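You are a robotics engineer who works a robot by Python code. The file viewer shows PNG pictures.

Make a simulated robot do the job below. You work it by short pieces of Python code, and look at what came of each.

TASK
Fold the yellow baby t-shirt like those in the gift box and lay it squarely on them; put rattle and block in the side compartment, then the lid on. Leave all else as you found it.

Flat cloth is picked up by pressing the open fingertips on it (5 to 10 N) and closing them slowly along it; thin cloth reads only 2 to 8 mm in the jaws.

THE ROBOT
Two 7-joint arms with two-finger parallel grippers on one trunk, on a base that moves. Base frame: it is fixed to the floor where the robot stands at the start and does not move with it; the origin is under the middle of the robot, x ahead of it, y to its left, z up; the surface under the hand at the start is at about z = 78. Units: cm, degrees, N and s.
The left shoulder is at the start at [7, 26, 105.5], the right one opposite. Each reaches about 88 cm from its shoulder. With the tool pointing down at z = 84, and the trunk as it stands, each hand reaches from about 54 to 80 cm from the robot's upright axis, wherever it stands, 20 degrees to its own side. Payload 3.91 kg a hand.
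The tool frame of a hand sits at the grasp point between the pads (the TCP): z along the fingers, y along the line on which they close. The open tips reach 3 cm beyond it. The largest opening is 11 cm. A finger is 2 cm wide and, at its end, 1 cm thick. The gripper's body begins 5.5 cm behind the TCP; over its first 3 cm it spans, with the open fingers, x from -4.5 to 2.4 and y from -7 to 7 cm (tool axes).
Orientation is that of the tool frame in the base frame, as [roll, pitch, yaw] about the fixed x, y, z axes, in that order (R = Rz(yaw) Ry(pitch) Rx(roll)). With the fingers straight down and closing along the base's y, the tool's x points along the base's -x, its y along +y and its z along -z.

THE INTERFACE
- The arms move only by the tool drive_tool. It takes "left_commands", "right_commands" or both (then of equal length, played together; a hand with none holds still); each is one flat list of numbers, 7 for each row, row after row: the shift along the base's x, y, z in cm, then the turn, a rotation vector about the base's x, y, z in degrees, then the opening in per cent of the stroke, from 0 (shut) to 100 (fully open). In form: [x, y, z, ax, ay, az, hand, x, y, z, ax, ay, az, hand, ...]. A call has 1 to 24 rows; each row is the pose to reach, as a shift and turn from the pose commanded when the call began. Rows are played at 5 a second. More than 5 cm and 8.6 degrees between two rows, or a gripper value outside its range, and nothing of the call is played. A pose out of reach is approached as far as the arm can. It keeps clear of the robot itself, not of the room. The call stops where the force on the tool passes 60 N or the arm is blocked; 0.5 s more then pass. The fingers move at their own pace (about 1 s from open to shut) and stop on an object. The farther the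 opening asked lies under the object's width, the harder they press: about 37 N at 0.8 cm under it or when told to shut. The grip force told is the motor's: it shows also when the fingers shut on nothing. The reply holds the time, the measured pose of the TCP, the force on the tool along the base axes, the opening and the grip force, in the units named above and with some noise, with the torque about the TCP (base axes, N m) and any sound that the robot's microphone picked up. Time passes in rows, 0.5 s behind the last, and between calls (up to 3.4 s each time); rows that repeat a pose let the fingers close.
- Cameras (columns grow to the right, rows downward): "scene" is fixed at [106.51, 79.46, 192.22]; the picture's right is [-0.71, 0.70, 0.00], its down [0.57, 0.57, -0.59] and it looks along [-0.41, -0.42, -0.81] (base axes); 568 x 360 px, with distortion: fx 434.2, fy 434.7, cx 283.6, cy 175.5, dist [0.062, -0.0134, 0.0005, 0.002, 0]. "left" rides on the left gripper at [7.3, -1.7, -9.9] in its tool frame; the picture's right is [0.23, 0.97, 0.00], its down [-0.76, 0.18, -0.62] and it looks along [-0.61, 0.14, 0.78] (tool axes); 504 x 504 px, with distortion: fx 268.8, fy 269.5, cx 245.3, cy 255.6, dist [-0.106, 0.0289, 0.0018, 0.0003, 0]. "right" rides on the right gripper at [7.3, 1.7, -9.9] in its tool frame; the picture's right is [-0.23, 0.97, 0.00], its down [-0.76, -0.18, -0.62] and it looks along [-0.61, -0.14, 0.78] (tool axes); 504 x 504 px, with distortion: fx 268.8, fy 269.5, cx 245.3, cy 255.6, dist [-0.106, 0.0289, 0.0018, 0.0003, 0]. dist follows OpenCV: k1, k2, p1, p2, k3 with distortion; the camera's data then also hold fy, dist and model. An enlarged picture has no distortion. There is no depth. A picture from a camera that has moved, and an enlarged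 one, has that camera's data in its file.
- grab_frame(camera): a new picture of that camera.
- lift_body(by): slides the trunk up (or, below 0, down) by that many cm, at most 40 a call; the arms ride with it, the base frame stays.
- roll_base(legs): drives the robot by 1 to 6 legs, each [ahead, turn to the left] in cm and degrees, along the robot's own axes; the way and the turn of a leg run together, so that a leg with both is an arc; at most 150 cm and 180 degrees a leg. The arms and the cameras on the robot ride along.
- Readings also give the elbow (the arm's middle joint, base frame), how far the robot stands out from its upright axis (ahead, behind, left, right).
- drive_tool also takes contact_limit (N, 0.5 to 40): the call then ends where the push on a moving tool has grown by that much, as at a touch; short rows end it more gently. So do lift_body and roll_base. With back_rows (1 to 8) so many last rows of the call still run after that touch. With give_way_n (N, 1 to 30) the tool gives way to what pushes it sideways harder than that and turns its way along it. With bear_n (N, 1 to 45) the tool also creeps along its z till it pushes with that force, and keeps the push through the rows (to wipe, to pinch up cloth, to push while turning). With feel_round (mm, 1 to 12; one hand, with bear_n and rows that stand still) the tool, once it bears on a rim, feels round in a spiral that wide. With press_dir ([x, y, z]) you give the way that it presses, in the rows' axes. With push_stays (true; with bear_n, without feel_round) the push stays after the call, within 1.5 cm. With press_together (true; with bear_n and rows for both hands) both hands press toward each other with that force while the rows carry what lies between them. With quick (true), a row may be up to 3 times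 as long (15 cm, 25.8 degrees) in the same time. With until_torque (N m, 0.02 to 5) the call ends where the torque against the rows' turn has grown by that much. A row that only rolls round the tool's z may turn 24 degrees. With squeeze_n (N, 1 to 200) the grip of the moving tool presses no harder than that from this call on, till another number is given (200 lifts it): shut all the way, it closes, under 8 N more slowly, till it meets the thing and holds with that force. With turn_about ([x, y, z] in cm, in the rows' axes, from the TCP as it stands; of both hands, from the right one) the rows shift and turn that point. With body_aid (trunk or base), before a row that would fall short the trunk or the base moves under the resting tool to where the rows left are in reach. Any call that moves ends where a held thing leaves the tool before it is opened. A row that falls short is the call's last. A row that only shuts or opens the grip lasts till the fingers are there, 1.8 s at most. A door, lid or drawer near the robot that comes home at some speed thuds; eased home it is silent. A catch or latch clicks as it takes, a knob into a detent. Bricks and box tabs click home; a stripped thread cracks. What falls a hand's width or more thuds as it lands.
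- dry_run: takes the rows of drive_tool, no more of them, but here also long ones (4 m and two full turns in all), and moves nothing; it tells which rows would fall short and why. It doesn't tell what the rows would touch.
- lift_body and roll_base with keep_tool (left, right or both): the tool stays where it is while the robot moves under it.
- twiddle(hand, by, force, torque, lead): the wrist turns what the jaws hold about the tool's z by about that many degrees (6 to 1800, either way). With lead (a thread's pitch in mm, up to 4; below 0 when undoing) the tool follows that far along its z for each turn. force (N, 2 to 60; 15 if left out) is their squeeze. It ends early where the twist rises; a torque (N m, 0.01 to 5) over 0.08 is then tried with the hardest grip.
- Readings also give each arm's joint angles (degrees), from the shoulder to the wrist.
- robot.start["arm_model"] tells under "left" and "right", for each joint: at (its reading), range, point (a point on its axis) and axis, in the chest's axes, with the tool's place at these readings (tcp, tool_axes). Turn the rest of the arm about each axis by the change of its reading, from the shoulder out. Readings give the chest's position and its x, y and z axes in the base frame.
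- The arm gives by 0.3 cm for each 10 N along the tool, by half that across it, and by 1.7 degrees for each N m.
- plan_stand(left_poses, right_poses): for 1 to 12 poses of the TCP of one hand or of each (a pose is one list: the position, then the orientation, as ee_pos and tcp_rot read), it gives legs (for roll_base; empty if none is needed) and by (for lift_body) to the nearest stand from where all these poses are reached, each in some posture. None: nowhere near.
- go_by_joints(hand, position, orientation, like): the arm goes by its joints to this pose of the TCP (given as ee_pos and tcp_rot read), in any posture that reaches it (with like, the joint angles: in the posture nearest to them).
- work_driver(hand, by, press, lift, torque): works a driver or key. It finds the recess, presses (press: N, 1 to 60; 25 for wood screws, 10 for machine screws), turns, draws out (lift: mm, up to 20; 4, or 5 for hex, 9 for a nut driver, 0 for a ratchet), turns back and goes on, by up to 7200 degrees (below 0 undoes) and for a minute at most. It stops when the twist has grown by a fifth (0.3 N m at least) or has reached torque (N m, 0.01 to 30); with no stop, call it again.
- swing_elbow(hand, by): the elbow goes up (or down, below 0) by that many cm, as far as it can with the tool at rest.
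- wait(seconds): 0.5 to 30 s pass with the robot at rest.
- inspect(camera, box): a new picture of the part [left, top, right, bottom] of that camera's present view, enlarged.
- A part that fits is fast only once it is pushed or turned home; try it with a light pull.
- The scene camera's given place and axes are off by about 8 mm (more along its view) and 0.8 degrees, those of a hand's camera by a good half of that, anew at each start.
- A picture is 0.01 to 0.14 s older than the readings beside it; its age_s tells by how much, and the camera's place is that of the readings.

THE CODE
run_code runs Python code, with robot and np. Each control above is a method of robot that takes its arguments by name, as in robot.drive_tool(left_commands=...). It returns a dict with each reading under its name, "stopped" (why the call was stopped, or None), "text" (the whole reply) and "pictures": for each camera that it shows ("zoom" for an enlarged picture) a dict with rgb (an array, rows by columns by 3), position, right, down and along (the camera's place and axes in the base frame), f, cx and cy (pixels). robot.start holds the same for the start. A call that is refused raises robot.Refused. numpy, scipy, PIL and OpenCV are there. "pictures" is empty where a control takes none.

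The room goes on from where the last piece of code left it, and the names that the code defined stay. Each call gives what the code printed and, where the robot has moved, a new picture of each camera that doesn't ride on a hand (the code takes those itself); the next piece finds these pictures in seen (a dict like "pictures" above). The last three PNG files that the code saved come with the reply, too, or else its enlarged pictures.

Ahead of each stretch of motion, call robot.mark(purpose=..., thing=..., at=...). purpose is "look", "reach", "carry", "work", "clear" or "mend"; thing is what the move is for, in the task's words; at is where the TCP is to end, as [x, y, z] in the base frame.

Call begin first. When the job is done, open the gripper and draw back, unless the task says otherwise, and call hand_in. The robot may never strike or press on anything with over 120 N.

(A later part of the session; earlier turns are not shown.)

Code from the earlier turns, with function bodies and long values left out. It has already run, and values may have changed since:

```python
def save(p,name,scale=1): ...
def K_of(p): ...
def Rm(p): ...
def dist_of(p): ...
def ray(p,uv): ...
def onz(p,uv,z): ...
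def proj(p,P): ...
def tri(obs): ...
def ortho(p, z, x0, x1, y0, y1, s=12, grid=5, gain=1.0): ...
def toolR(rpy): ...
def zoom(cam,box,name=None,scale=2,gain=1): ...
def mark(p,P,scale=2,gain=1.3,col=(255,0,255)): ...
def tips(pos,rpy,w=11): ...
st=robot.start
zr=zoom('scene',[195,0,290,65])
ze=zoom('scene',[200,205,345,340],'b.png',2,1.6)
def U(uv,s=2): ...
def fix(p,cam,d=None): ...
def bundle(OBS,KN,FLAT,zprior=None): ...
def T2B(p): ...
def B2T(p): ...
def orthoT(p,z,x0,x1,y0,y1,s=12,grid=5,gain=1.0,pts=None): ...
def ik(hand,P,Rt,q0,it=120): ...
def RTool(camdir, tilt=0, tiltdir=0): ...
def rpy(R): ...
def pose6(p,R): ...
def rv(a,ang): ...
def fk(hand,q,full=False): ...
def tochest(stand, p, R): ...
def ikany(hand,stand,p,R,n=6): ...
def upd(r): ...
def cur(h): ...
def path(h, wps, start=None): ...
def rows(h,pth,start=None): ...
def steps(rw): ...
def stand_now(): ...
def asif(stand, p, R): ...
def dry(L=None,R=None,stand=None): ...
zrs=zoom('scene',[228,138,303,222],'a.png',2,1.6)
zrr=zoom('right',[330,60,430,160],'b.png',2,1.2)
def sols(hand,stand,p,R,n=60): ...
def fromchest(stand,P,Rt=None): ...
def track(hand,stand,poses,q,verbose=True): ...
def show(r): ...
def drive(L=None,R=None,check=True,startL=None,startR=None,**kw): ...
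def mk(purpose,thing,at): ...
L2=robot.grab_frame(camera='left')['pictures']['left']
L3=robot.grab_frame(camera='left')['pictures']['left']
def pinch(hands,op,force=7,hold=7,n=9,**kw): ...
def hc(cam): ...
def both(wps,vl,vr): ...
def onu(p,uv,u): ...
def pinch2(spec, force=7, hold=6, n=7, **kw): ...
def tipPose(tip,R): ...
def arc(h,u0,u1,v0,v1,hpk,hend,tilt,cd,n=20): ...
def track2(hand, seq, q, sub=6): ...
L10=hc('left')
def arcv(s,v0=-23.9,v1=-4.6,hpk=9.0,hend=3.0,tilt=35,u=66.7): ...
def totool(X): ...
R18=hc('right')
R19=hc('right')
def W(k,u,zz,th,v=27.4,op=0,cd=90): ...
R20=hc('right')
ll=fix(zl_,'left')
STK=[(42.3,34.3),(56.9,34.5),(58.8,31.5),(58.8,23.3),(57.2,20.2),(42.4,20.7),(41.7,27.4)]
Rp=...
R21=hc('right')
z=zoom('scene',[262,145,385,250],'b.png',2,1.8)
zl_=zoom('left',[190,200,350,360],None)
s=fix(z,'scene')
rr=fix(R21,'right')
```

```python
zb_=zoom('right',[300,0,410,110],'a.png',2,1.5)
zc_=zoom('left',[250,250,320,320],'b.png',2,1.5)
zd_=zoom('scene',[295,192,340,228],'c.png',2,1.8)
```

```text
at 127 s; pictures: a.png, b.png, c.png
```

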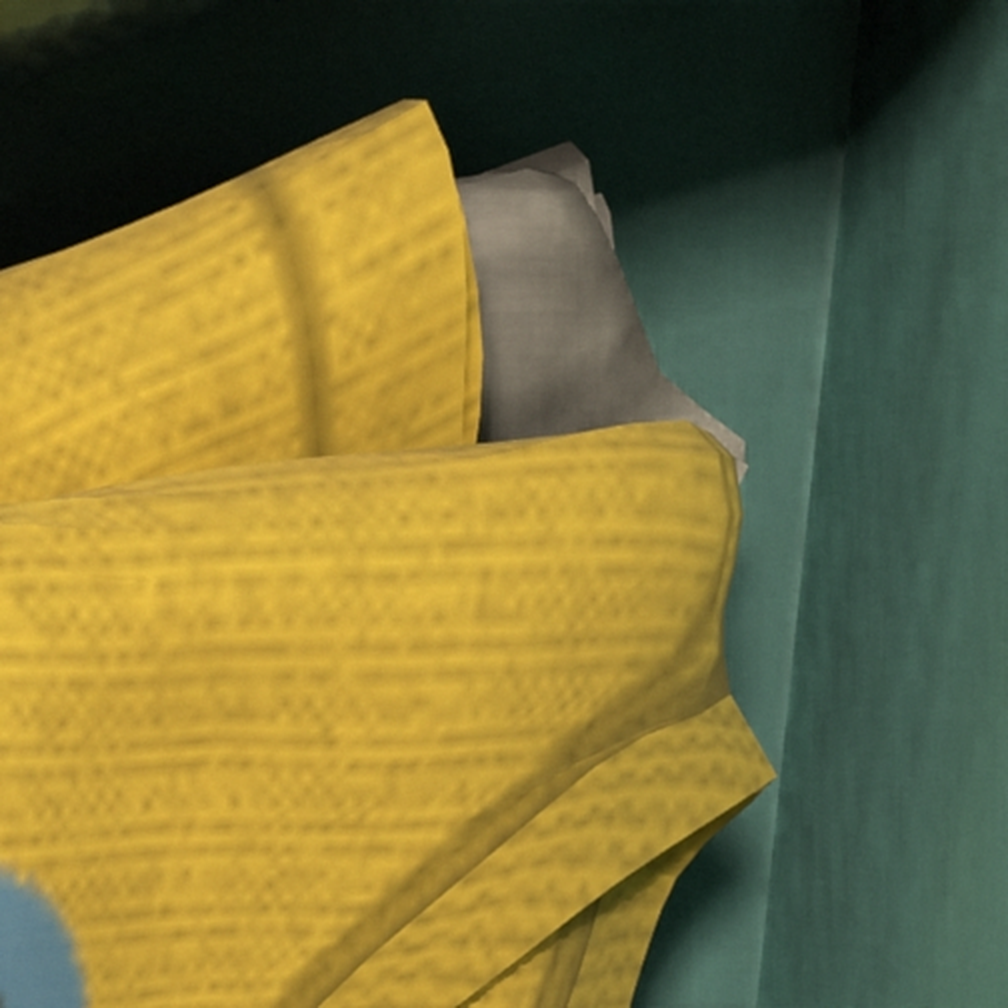

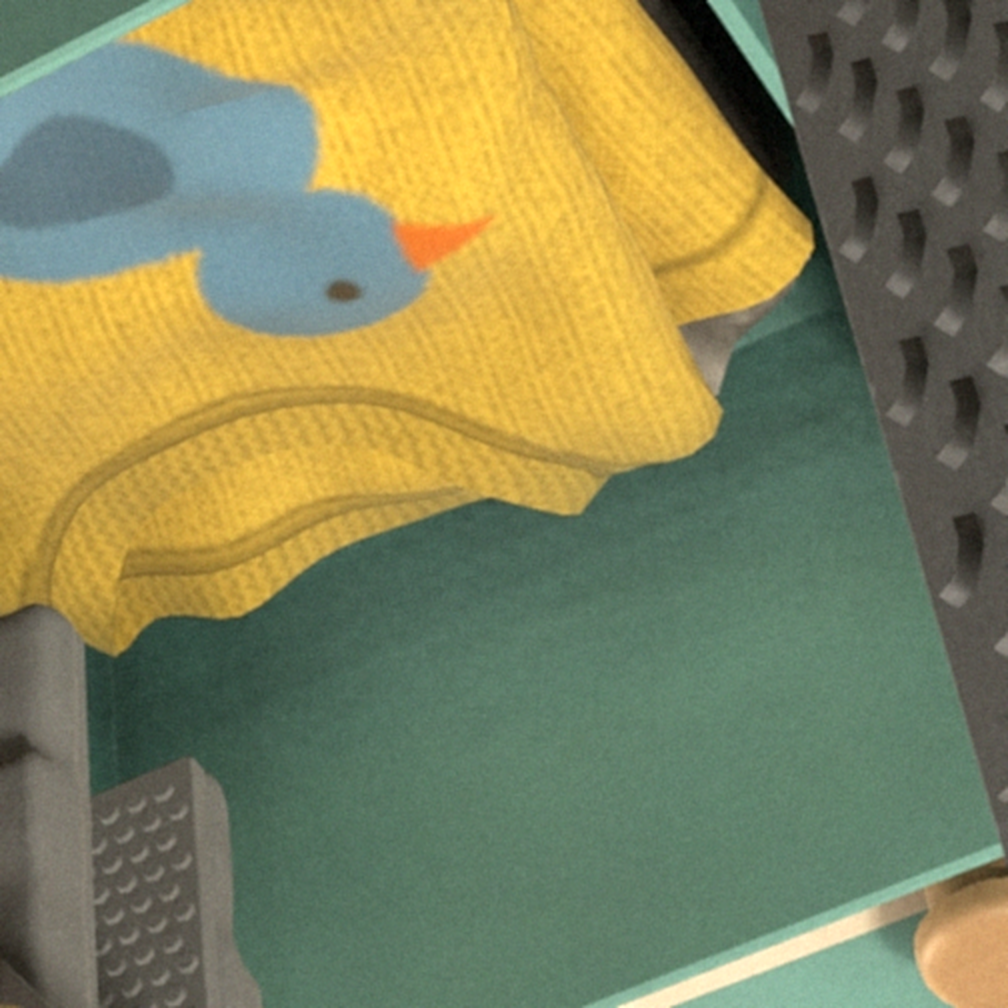

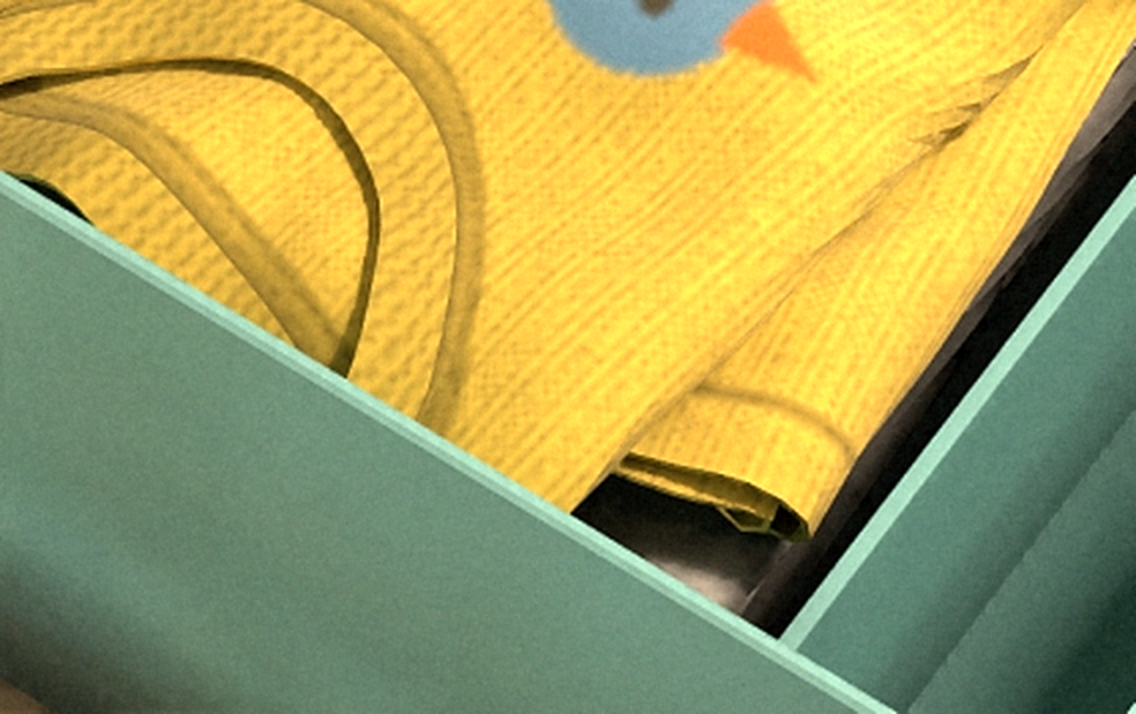

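```python
rr=fix(zb_,'right'); ll=fix(zc_,'left'); s=fix(zd_,'scene'); r21=fix(R21,'right'); s2=fix(z,'scene')
def T(n,*obs):
    X,res=tri([(p,U(uv)) for p,uv in obs]); print(n,B2T(X),np.round(res,2)); return B2T(X)
T('collar tip +v',(rr,(775,777)),(ll,(582,514)))
T('shoulder',(rr,(700,426)),(ll,(720,415)))
T('shoulder seam',(rr,(724,670)),(ll,(612,473)))
T('hem corner',(rr,(425,100)),(ll,(812,240)),(s,(808,538)))
T('hem stitch',(rr,(318,454)),(ll,(657,273)),(s,(700,388)))
T('collar tip -v',(r21,(742,358)),(ll,(117,656)))
T('eye',(r21,(587,223)),(ll,(344,291)),(s2,(558,320)))
T('fold -v',(r21,(438,408)),(s2,(532,122)))
T('fold +v',(r21,(374,130)),(s2,(745,268)))
T('neck',(r21,(634,280)),(ll,(250,400)))
T('stack corner',(rr,(570,145)),(fix(L2,'left'),(486,291)))
```

```text
collar tip +v [59.54 28.72 82.42] [0.07 0.07]
shoulder [58.12 32.1  83.07] [0.11 0.11]
shoulder seam [58.73 29.82 82.67] [0.17 0.17]
hem corner [55.29 35.21 83.16] [0.1  0.14 0.09]
hem stitch [54.23 32.75 83.5 ] [0.13 0.09 0.05]
collar tip -v [57.93 19.85 82.54] [0.05 0.05]
eye [50.01 28.96 85.52] [0.07 0.08 0.03]
fold -v [41.54 22.1  85.74] [0.01 0.01]
fold +v [42.48 34.22 85.27] [0.13 0.13]
neck [52.   25.97 84.59] [0.05 0.05]
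stack corner [56.76 34.66 83.08] [0.02 0.02]
at 127 s; pictures: none, as the robot has not moved
```

```python
mk('work','yellow baby t-shirt',[57.2,31.2,85.2])
Rp=path('right',[(13,[56.8,31,93],RTool(-5),28),(19,[57.2,31.2,86.6],RTool(-5),28)])
r=drive(None,Rp)
R22=hc('right'); save(R22,'a.png',2)
z=zoom('scene',[262,145,385,250],'b.png',2,1.8)
zl_=zoom('left',[230,230,340,340],'c.png',2,1.4)
```

```text
steps {'right_commands': (np.float64(1.52), np.float64(7.31))}
dry: every row is in reach
stopped: None t 130.8
left [ 18.71  41.95 122.01] z axis [-0. -0. -1.] F [0.06 0.4  0.3 ] w 6.71 f 0.1 q [162.4, 43.5, -116.9, 129.2, -81.0, 55.1, 91.4]
right [57.23 31.23 86.46] z axis [ 0.  0. -1.] F [ 0.2  -0.03  0.3 ] w 3.15 f 0.1 q [94.8, -15.3, -122.1, 45.6, -68.0, 26.2, 9.5]
stand [  5.04  -0.47  29.75 117.46]
> right joints allow a turn about the tool's z of: [180.0, -200.0]
at 131 s; pictures: scene, a.png, b.png, c.png
```

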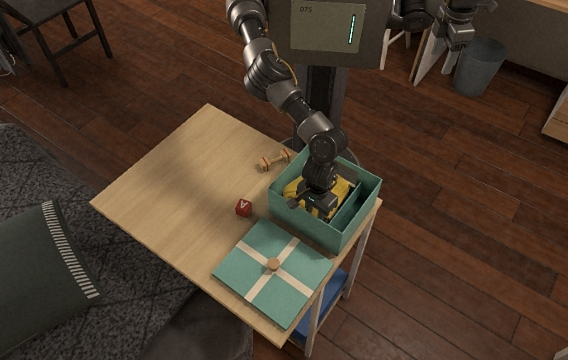

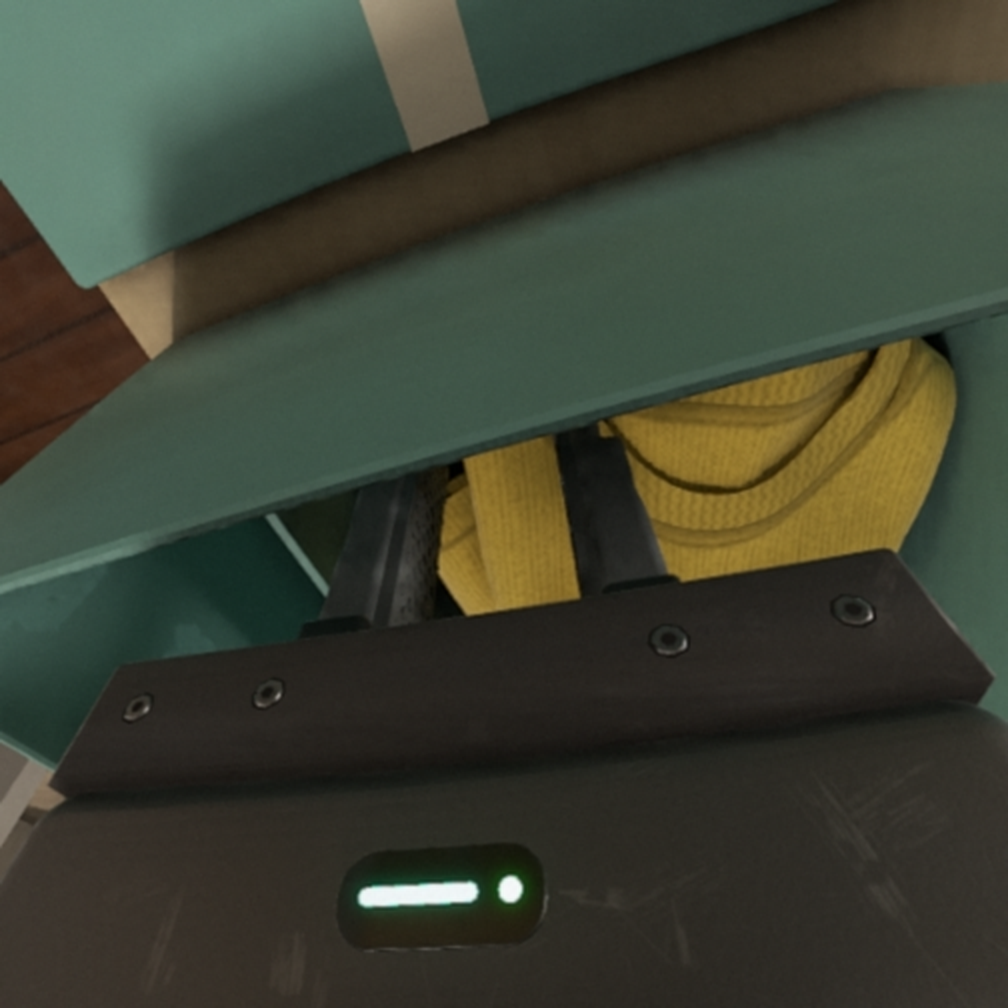

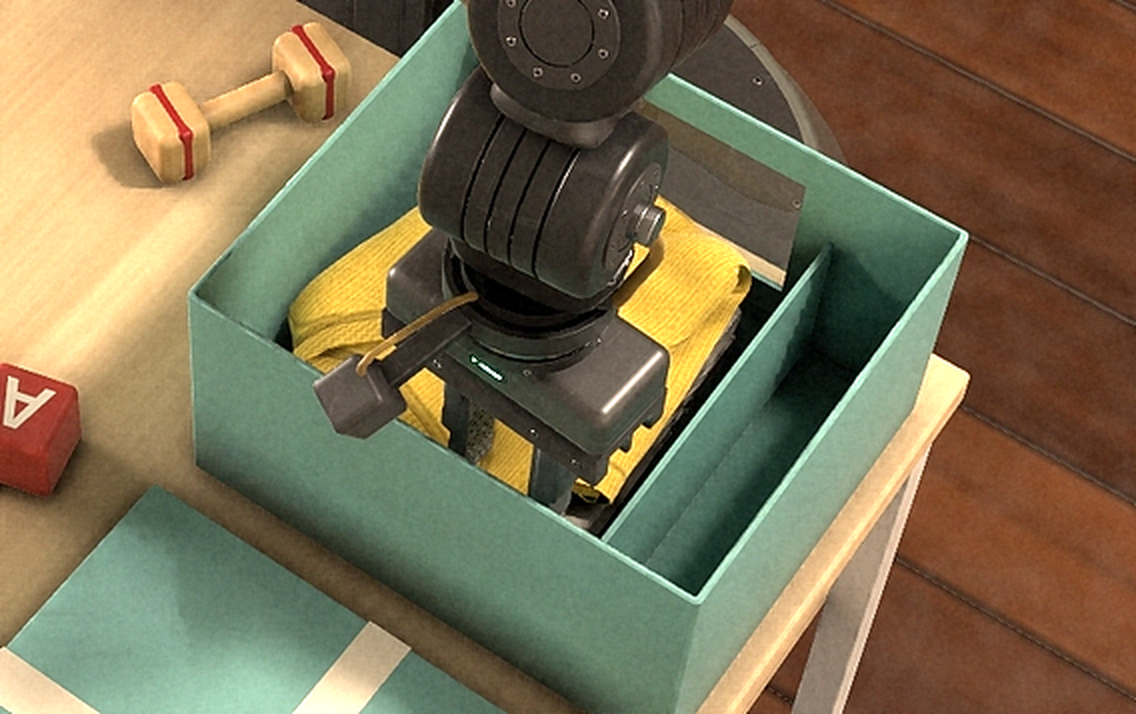

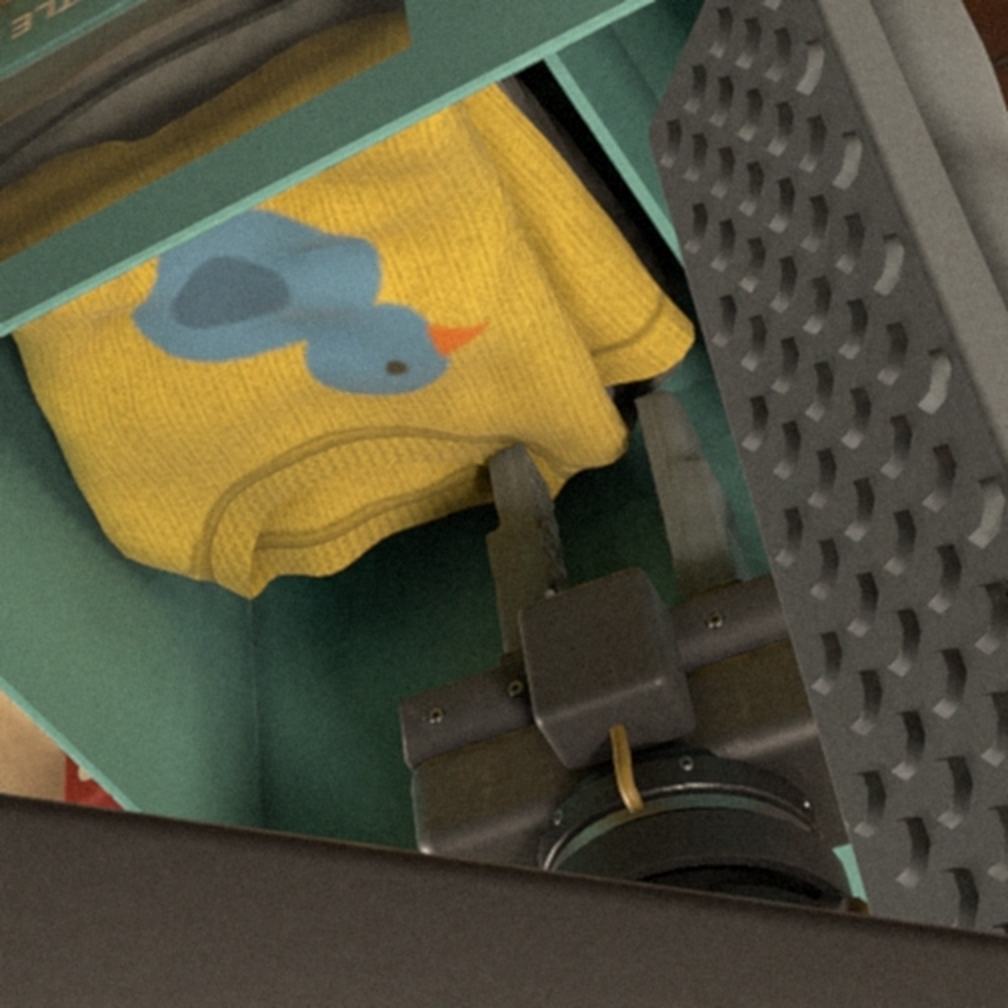

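```python
p,Rr=cur('right')
r=drive(None,[(p+[0,0,-d],Rr,28) for d in np.linspace(0,1.8,7)[1:]],contact_limit=2.0)
p,Rr=cur('right'); print('tips z',p[2]-3)
```

```text
steps {'right_commands': (np.float64(0.3), np.float64(0.0))}
dry: every row is in reach
stopped: stopped in row 4 (right hand): the force on the tool changed by as much as was asked; the commanded pose now lies on the row's line, as far along as the tool got t 132.1
left [ 18.71  41.95 122.  ] z axis [-0. -0. -1.] F [0.09 0.59 0.2 ] w 6.71 f 0.1 q [162.4, 43.5, -116.9, 129.2, -81.0, 55.1, 91.4]
right [57.2  31.29 86.06] z axis [-0. -0. -1.] F [-0.32 -0.76  1.2 ] w 3.15 f 0.2 q [94.3, -15.6, -122.4, 44.9, -67.8, 26.2, 9.3]
stand [  5.04  -0.47  29.75 117.46]
> right joints allow a turn about the tool's z of: [180.0, -200.0]
> stopped in row 4 (right hand): the force on the tool changed by as much as was asked; the commanded pose now lies on the row's line, as far along as the tool got
tips z 83.06
at 132 s; pictures: scene
```

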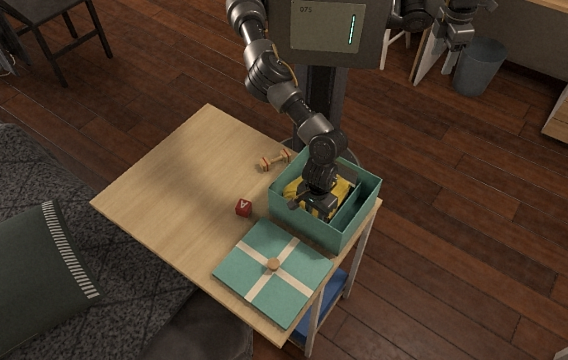

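```python
r=pinch2({'right':(28,[0,0.7,0])},force=3,hold=3,n=5)
R23=hc('right'); save(R23,'a.png',2)
z=zoom('scene',[262,145,385,250],'b.png',2,1.8)
zl_=zoom('left',[230,230,340,340],'c.png',2,1.4)
```

```text
stopped: None t 134.3
left [ 18.67  41.9  122.03] z axis [-0. -0. -1.] F [0.14 0.28 0.2 ] w 6.71 f 0.2 q [162.4, 43.5, -116.9, 129.2, -81.0, 55.1, 91.4]
right [57.2  31.95 85.99] z axis [-0.01  0.   -1.  ] F [ 0.52 -1.9   2.9 ] w 0.33 f 37.2 q [93.7, -17.9, -124.8, 40.3, -67.6, 29.4, 7.7]
stand [  5.04  -0.47  29.75 117.46]
> right joints allow a turn about the tool's z of: [190.0, -200.0]
at 135 s; pictures: scene, a.png, b.png, c.png
```

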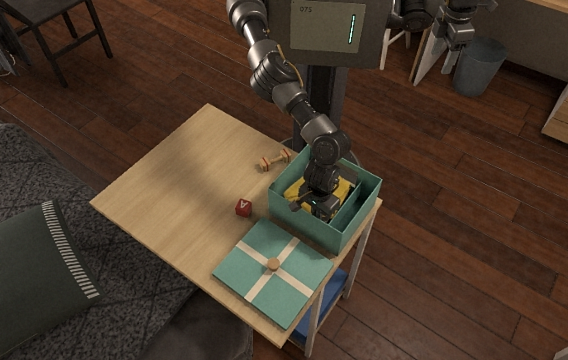

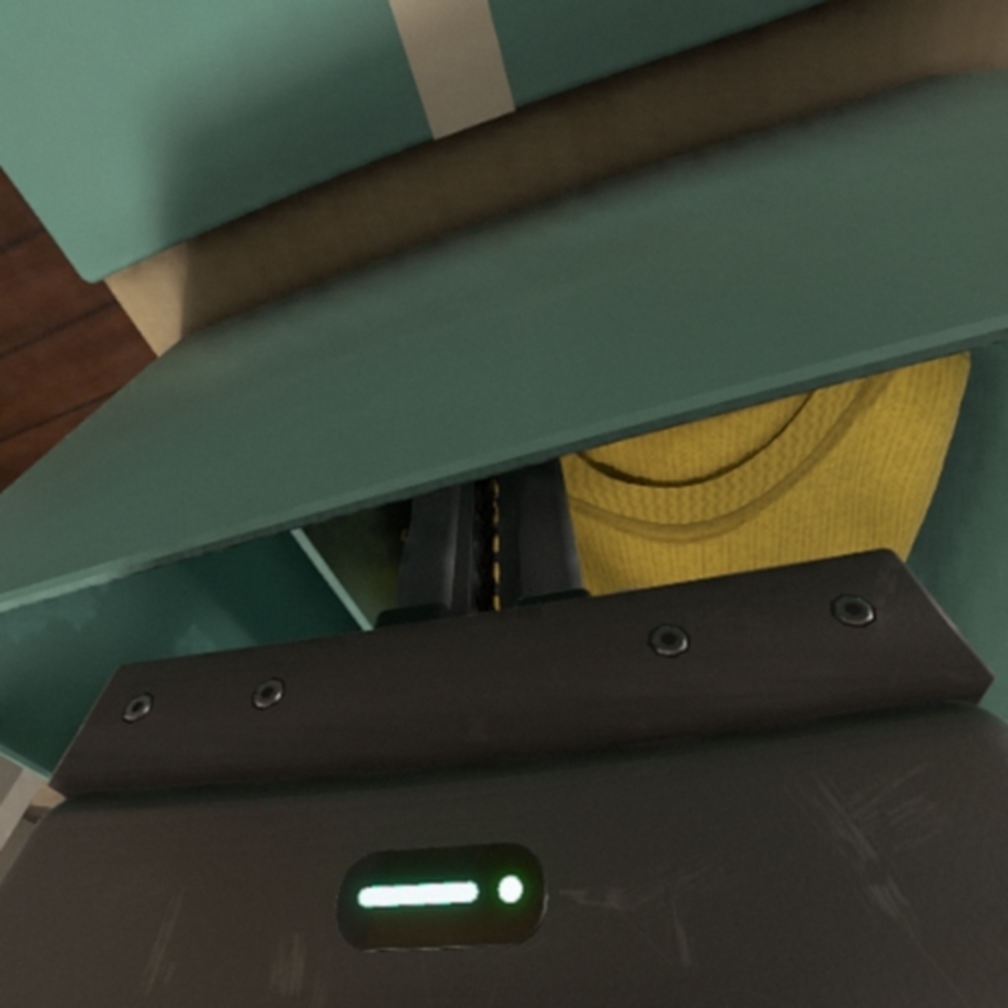

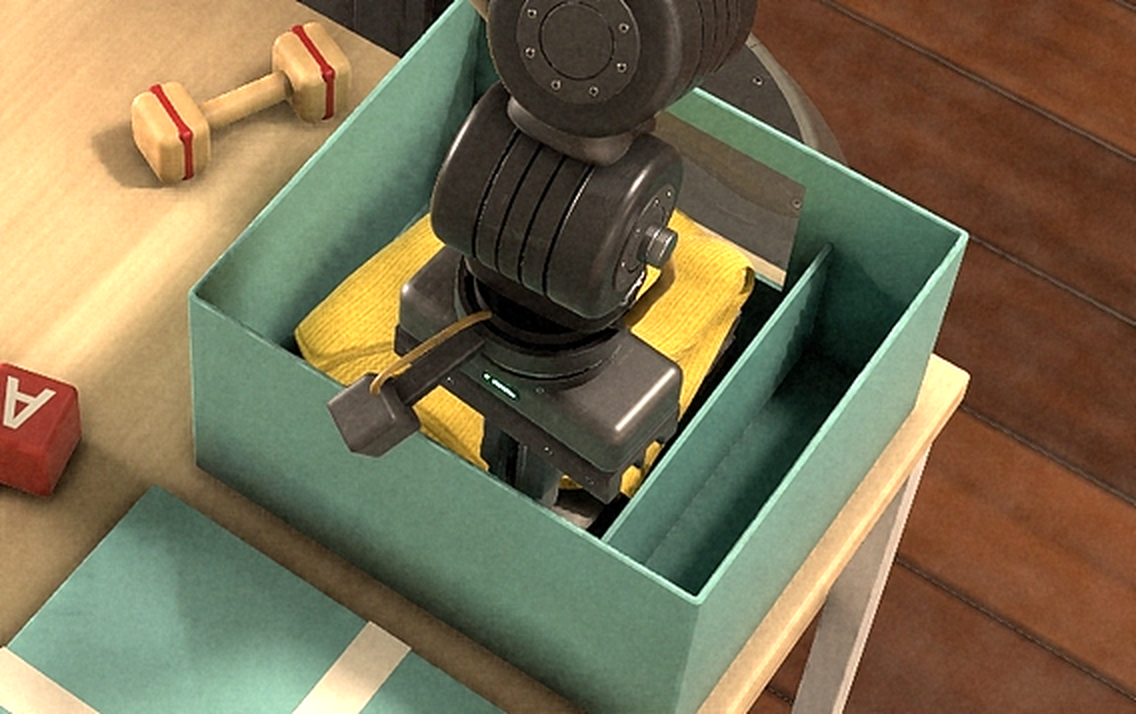

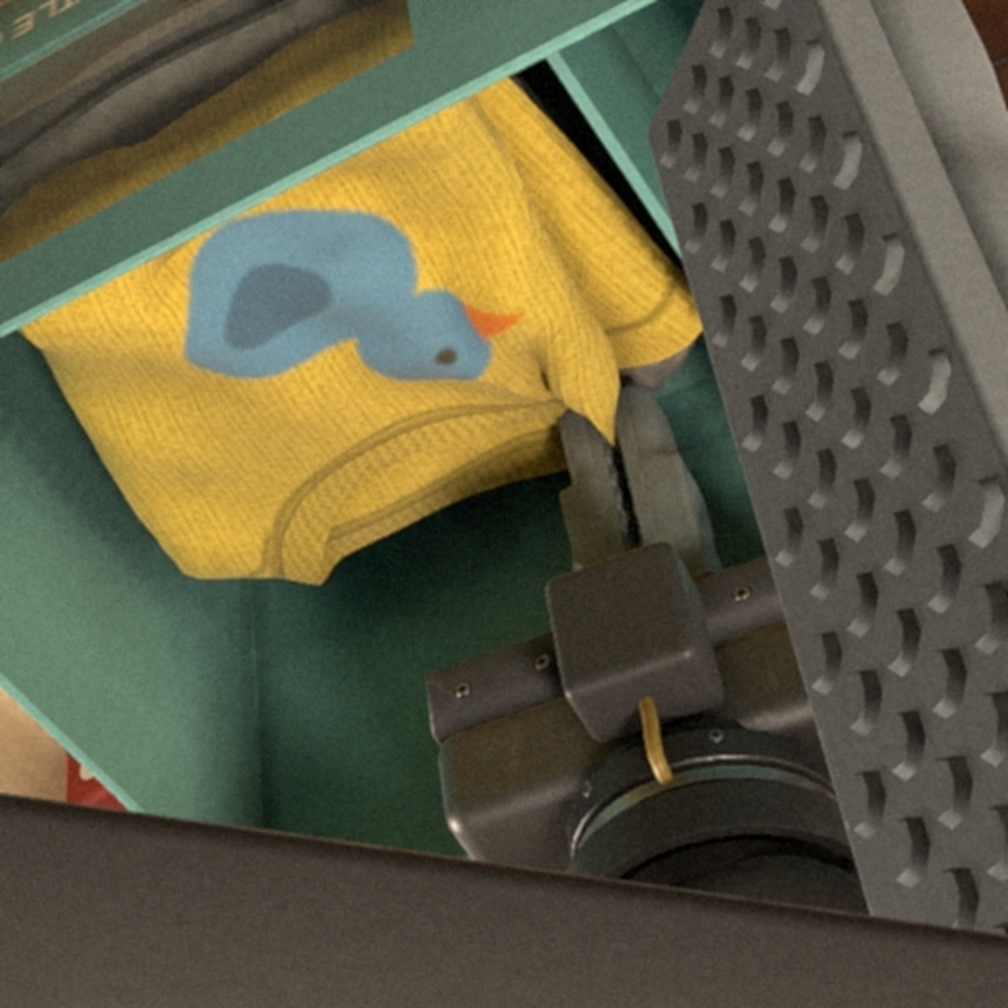

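```python
ll=fix(zl_,'left'); s=fix(z,'scene')
for n,uv,zz in(('collar tip -v',(321,585),82.5),('shoulder -v',(187,577),83),('eye',(446,357),85.3),('hem stitch',(693,292),83.2)):
    print(n,B2T(onz(ll,U(uv),zz)))
save(np.hstack([orthoT(s,83.2,38,64,15,41,20,gain=1.7,grid=2,pts=STK),orthoT(ll,83.2,38,64,15,41,20,gain=1.3,grid=2,pts=STK)]),'a.png')
```

```text
collar tip -v [58.61 21.63 82.5 ]
shoulder -v [55.73 18.83 83.  ]
eye [50.55 29.96 85.3 ]
hem stitch [53.85 35.67 83.2 ]
at 135 s; pictures: a.png
```

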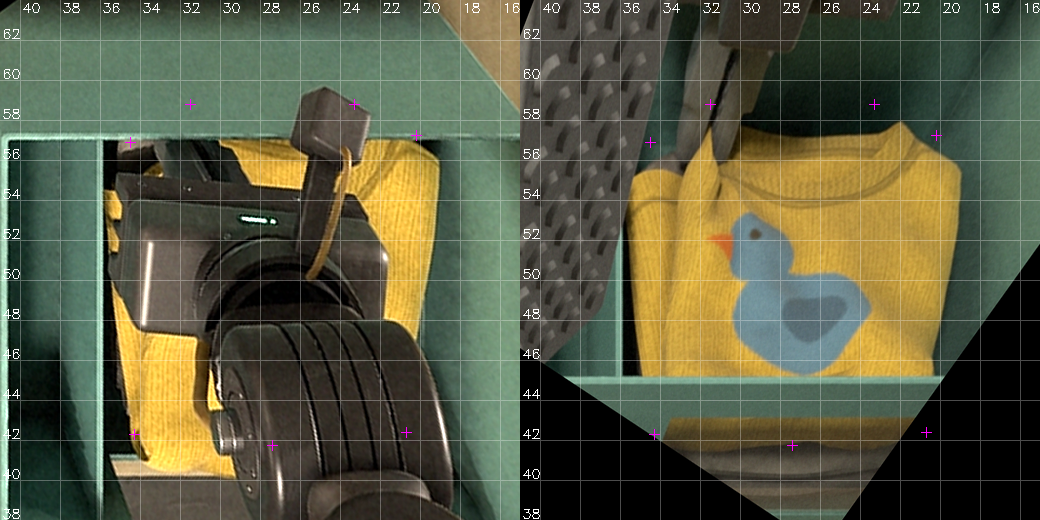

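```python
mk('work','yellow baby t-shirt',[57.0,33.2,86.3])
Rp=path('right',[(3,[57.2,32.1,86.9],RTool(-5),0),(8,[57.0,33.25,86.8],RTool(0),0),(10,[57.0,33.2,86.4],RTool(0),0)])
r=drive(None,Rp)
mk('clear','yellow baby t-shirt',[55,27,100])
Rp=path('right',[(3,[57.0,33.2,86.5],RTool(0),15),(7,[56.8,33.0,91],RTool(0),17),(10,[56.3,31.5,96.5],RTool(0),20),(17,[50,22,101],RTool(-8),35)])
r=drive(None,Rp)
R24=hc('right'); save(R24,'a.png',2)
z=zoom('scene',[262,145,385,250],'b.png',2,1.8)
zl_=zoom('left',[220,220,340,340],None)
s=fix(z,'scene'); rr=fix(R24,'right'); ll=fix(zl_,'left')
save(np.hstack([orthoT(s,83.8,38,64,15,41,16,gain=1.7,grid=2,pts=STK),orthoT(rr,83.8,38,64,15,41,16,gain=1.3,grid=2,pts=STK),orthoT(ll,83.3,38,64,15,41,16,gain=1.3,grid=2,pts=STK)]),'c.png')
```

```text
steps {'right_commands': (np.float64(0.43), np.float64(1.0))}
dry: every row is in reach
stopped: None t 137.0
left [ 18.68  41.95 122.02] z axis [-0. -0. -1.] F [0.05 0.3  0.2 ] w 6.71 f 0.1 q [162.4, 43.5, -116.9, 129.2, -81.0, 55.1, 91.4]
right [56.95 33.28 86.26] z axis [ 0. -0. -1.] F [ 0.14 -0.43  0.6 ] w 0.33 f 36.9 q [93.5, -22.1, -130.5, 34.7, -66.1, 35.2, 3.2]
stand [  5.04  -0.47  29.75 117.46]
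> right joints allow a turn about the tool's z of: [180.0, -190.0]
steps {'right_commands': (np.float64(2.32), np.float64(1.14))}
dry: every row is in reach
stopped: None t 141.1
left [ 18.71  41.97 121.99] z axis [-0. -0. -1.] F [0.03 0.2  0.2 ] w 6.71 f 0.0 q [162.4, 43.6, -116.9, 129.3, -81.0, 55.1, 91.5]
right [ 50.08  21.98 101.03] z axis [ 0.  0. -1.] F [ 0.28 -0.14  0.  ] w 3.96 f 0.1 q [116.0, 2.8, -109.6, 94.6, -69.6, 24.2, 39.0]
stand [  5.04  -0.47  29.75 117.48]
> right joints allow a turn about the tool's z of: [130.0, -230.0]
at 141 s; pictures: scene, a.png, b.png, c.png
```

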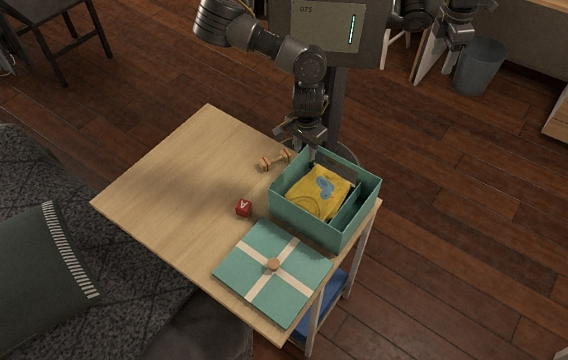

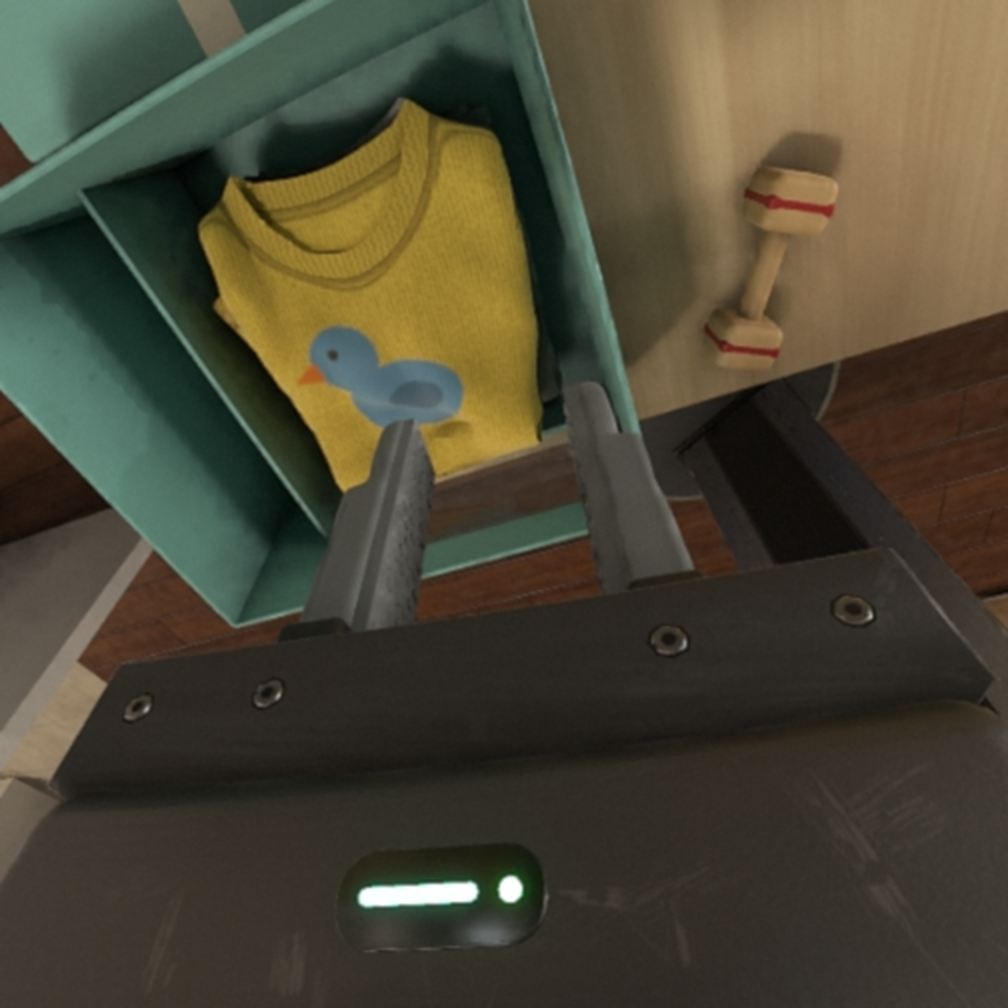

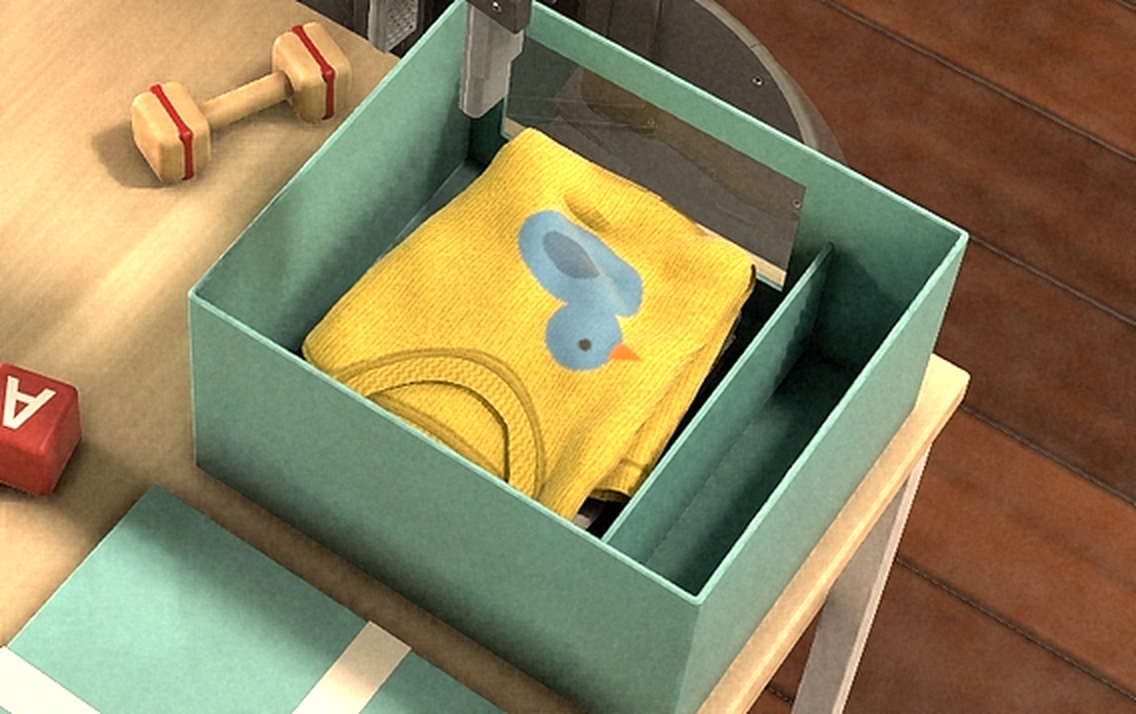

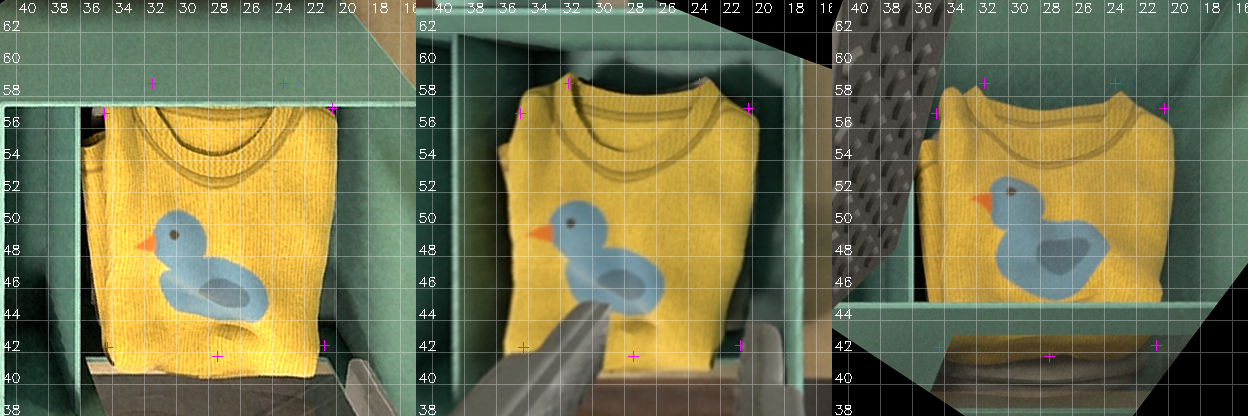

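```python
zq=zoom('right',[335,65,435,200],'a.png',2,1.3)
zh=zoom('scene',[280,105,345,170],'b.png',2,2.2); PH=cur('right')
zk=zoom('scene',[225,140,300,222],None)
def ontool(p,uv,pose,ax,val):
    P,R=pose; o=R.T@(np.array(p['position'])-T2B(P)); d=R.T@ray(p,uv); return o+d*(val-o[ax])/d[ax]
P0=(B2T(st['right_ee_pos']),toolR(st['right_tcp_rot'])); a=fix(zr,'scene')
print('lower corner',ontool(a,U((573,360)),P0,2,-5.5),'other',ontool(a,U((705,283)),P0,2,-5.5))
print('upper housing',ontool(a,U((566,283)),P0,0,-2.4),ontool(a,U((693,213)),P0,0,2.4),ontool(a,U((688,120)),P0,0,2.4))
print('finger step',ontool(a,U((663,550)),P0,0,-1.0),ontool(a,U((720,517)),P0,0,1.0),'mount',ontool(a,U((645,414)),P0,0,-1.2),ontool(a,U((716,372)),P0,0,1.2))
save(orthoT(fix(L3,'left'),81.3,60,72,5,17,50,grid=1,gain=1.2),'c.png')
```

```text
lower corner [-2.24  5.5  -5.5 ] other [ 2.25  5.47 -5.5 ]
upper housing [-2.4   5.66 -7.82] [ 2.4   4.98 -7.19] [ 2.4   4.98 -9.75]
finger step [-1.    7.01 -0.01] [1.   7.01 0.04] mount [-1.2   6.88 -4.11] [ 1.2   6.9  -4.15]
at 141 s; pictures: a.png, b.png, c.png
```

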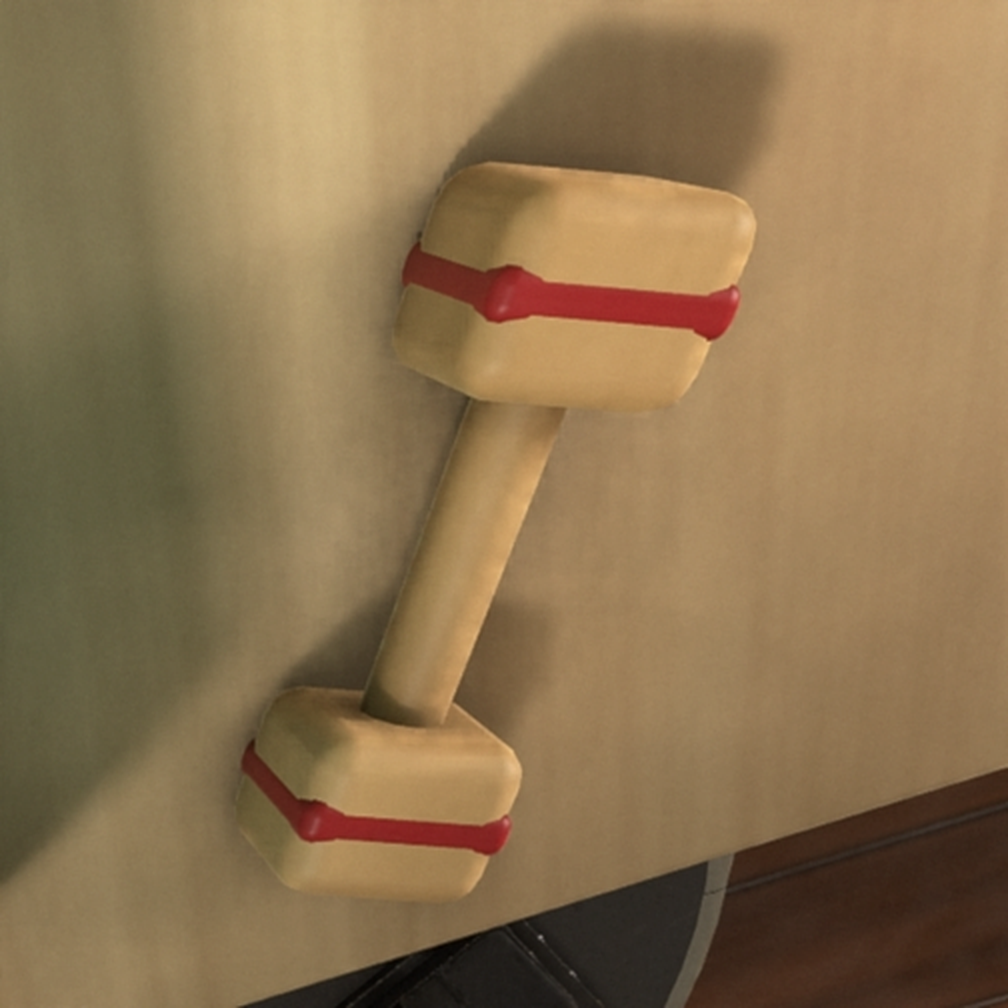

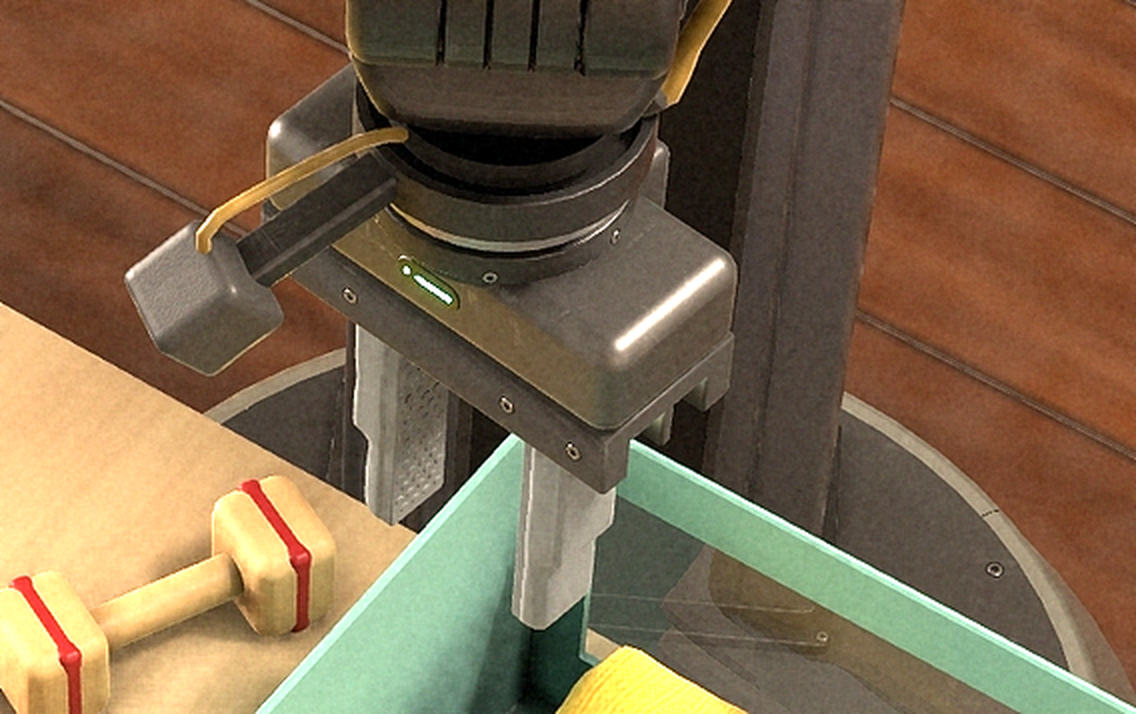

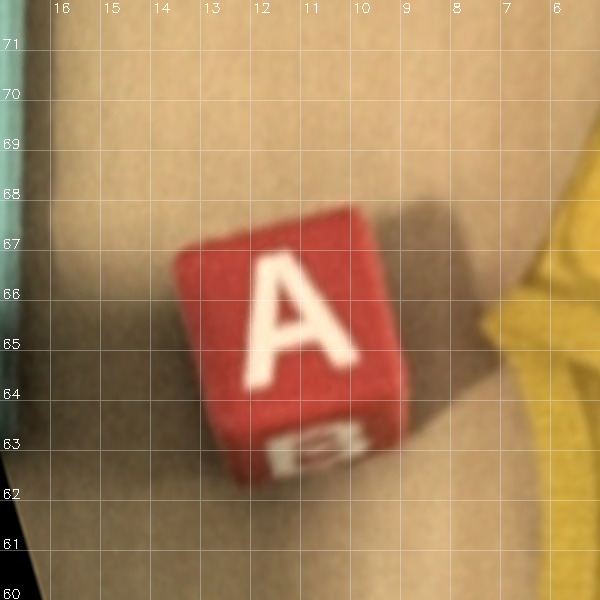

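```python
q=fix(zq,'right'); a=fix(zrs,'scene'); b=fix(zrr,'right')
for n,(p1,p2,p3) in {'far top -v':((546,170),(343,830),(720,310)),'far top +v':((583,229),(522,838),(510,293)),'near top -v':((722,96),(520,300),(497,835)),'near top +v':((762,151),(718,312),(316,820))}.items():
    T(n,(a,p1),(b,p2),(q,p3))
save(np.hstack([orthoT(q,81.2,37,53,2,14,45,grid=1,gain=1.3),orthoT(b,81.2,37,53,2,14,45,grid=1,gain=1.3)]),'a.png')
r18=fix(R18,'right'); r19=fix(R19,'right'); l2=fix(L2,'left'); l10=fix(L10,'left'); s=fix(z,'scene'); r24=fix(R24,'right'); r20=fix(R20,'right')
T('div near',(s,(829,244)),(r18,(217,153)),(r20,(153,131)),(l10,(578,77)))
T('div far',(r18,(563,45)),(r19,(484,38)),(l10,(884,258)),(r24,(82,192)),(l2,(506,377)))
T('rim near +v',(s,(967,233)),(r18,(104,30)),(r24,(233,627)))
T('rim far +v',(s,(698,602)),(l2,(603,431)))
T('rim far -v',(s,(189,293)),(r18,(625,392)),(l2,(177,380)))
T('rim near -v',(r18,(314,457)),(l10,(430,428)))
T('knob',(r18,(790,118)),(r19,(738,160)),(l10,(913,402)),(fix(ze,'scene'),(572,311)))
T('lid c1',(r18,(623,321)),(fix(ze,'scene'),(516,61)))
T('lid c2',(r18,(903,272)),(fix(ze,'scene'),(244,360)),(r19,(822,324)))
```

```text
far top -v [47.49  4.57 81.29] [0.12 0.05 0.16]
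far top +v [48.83  7.45 81.26] [0.07 0.09 0.16]
near top -v [40.41  7.86 81.3 ] [0.1  0.05 0.15]
near top +v [41.73 10.73 81.25] [0.1  0.06 0.16]
div near [40.2  36.72 86.65] [0.09 0.15 0.21 0.06]
div far [61.33 36.75 86.15] [0.06 0.16 0.07 0.06 0.11]
rim near +v [39.73 42.41 91.36] [0.08 0.06 0.04]
rim far +v [61.5  42.44 91.21] [0.07 0.07]
rim far -v [61.64 17.65 91.44] [0.05 0.07 0.06]
rim near -v [39.64 17.62 91.25] [0.03 0.03]
knob [75.73 30.1  81.91] [0.15 0.33 0.44 0.14]
lid c1 [64.09 17.4  78.95] [0.11 0.11]
lid c2 [87.07 17.27 79.67] [0.04 0.06 0.02]
at 141 s; pictures: a.png
```

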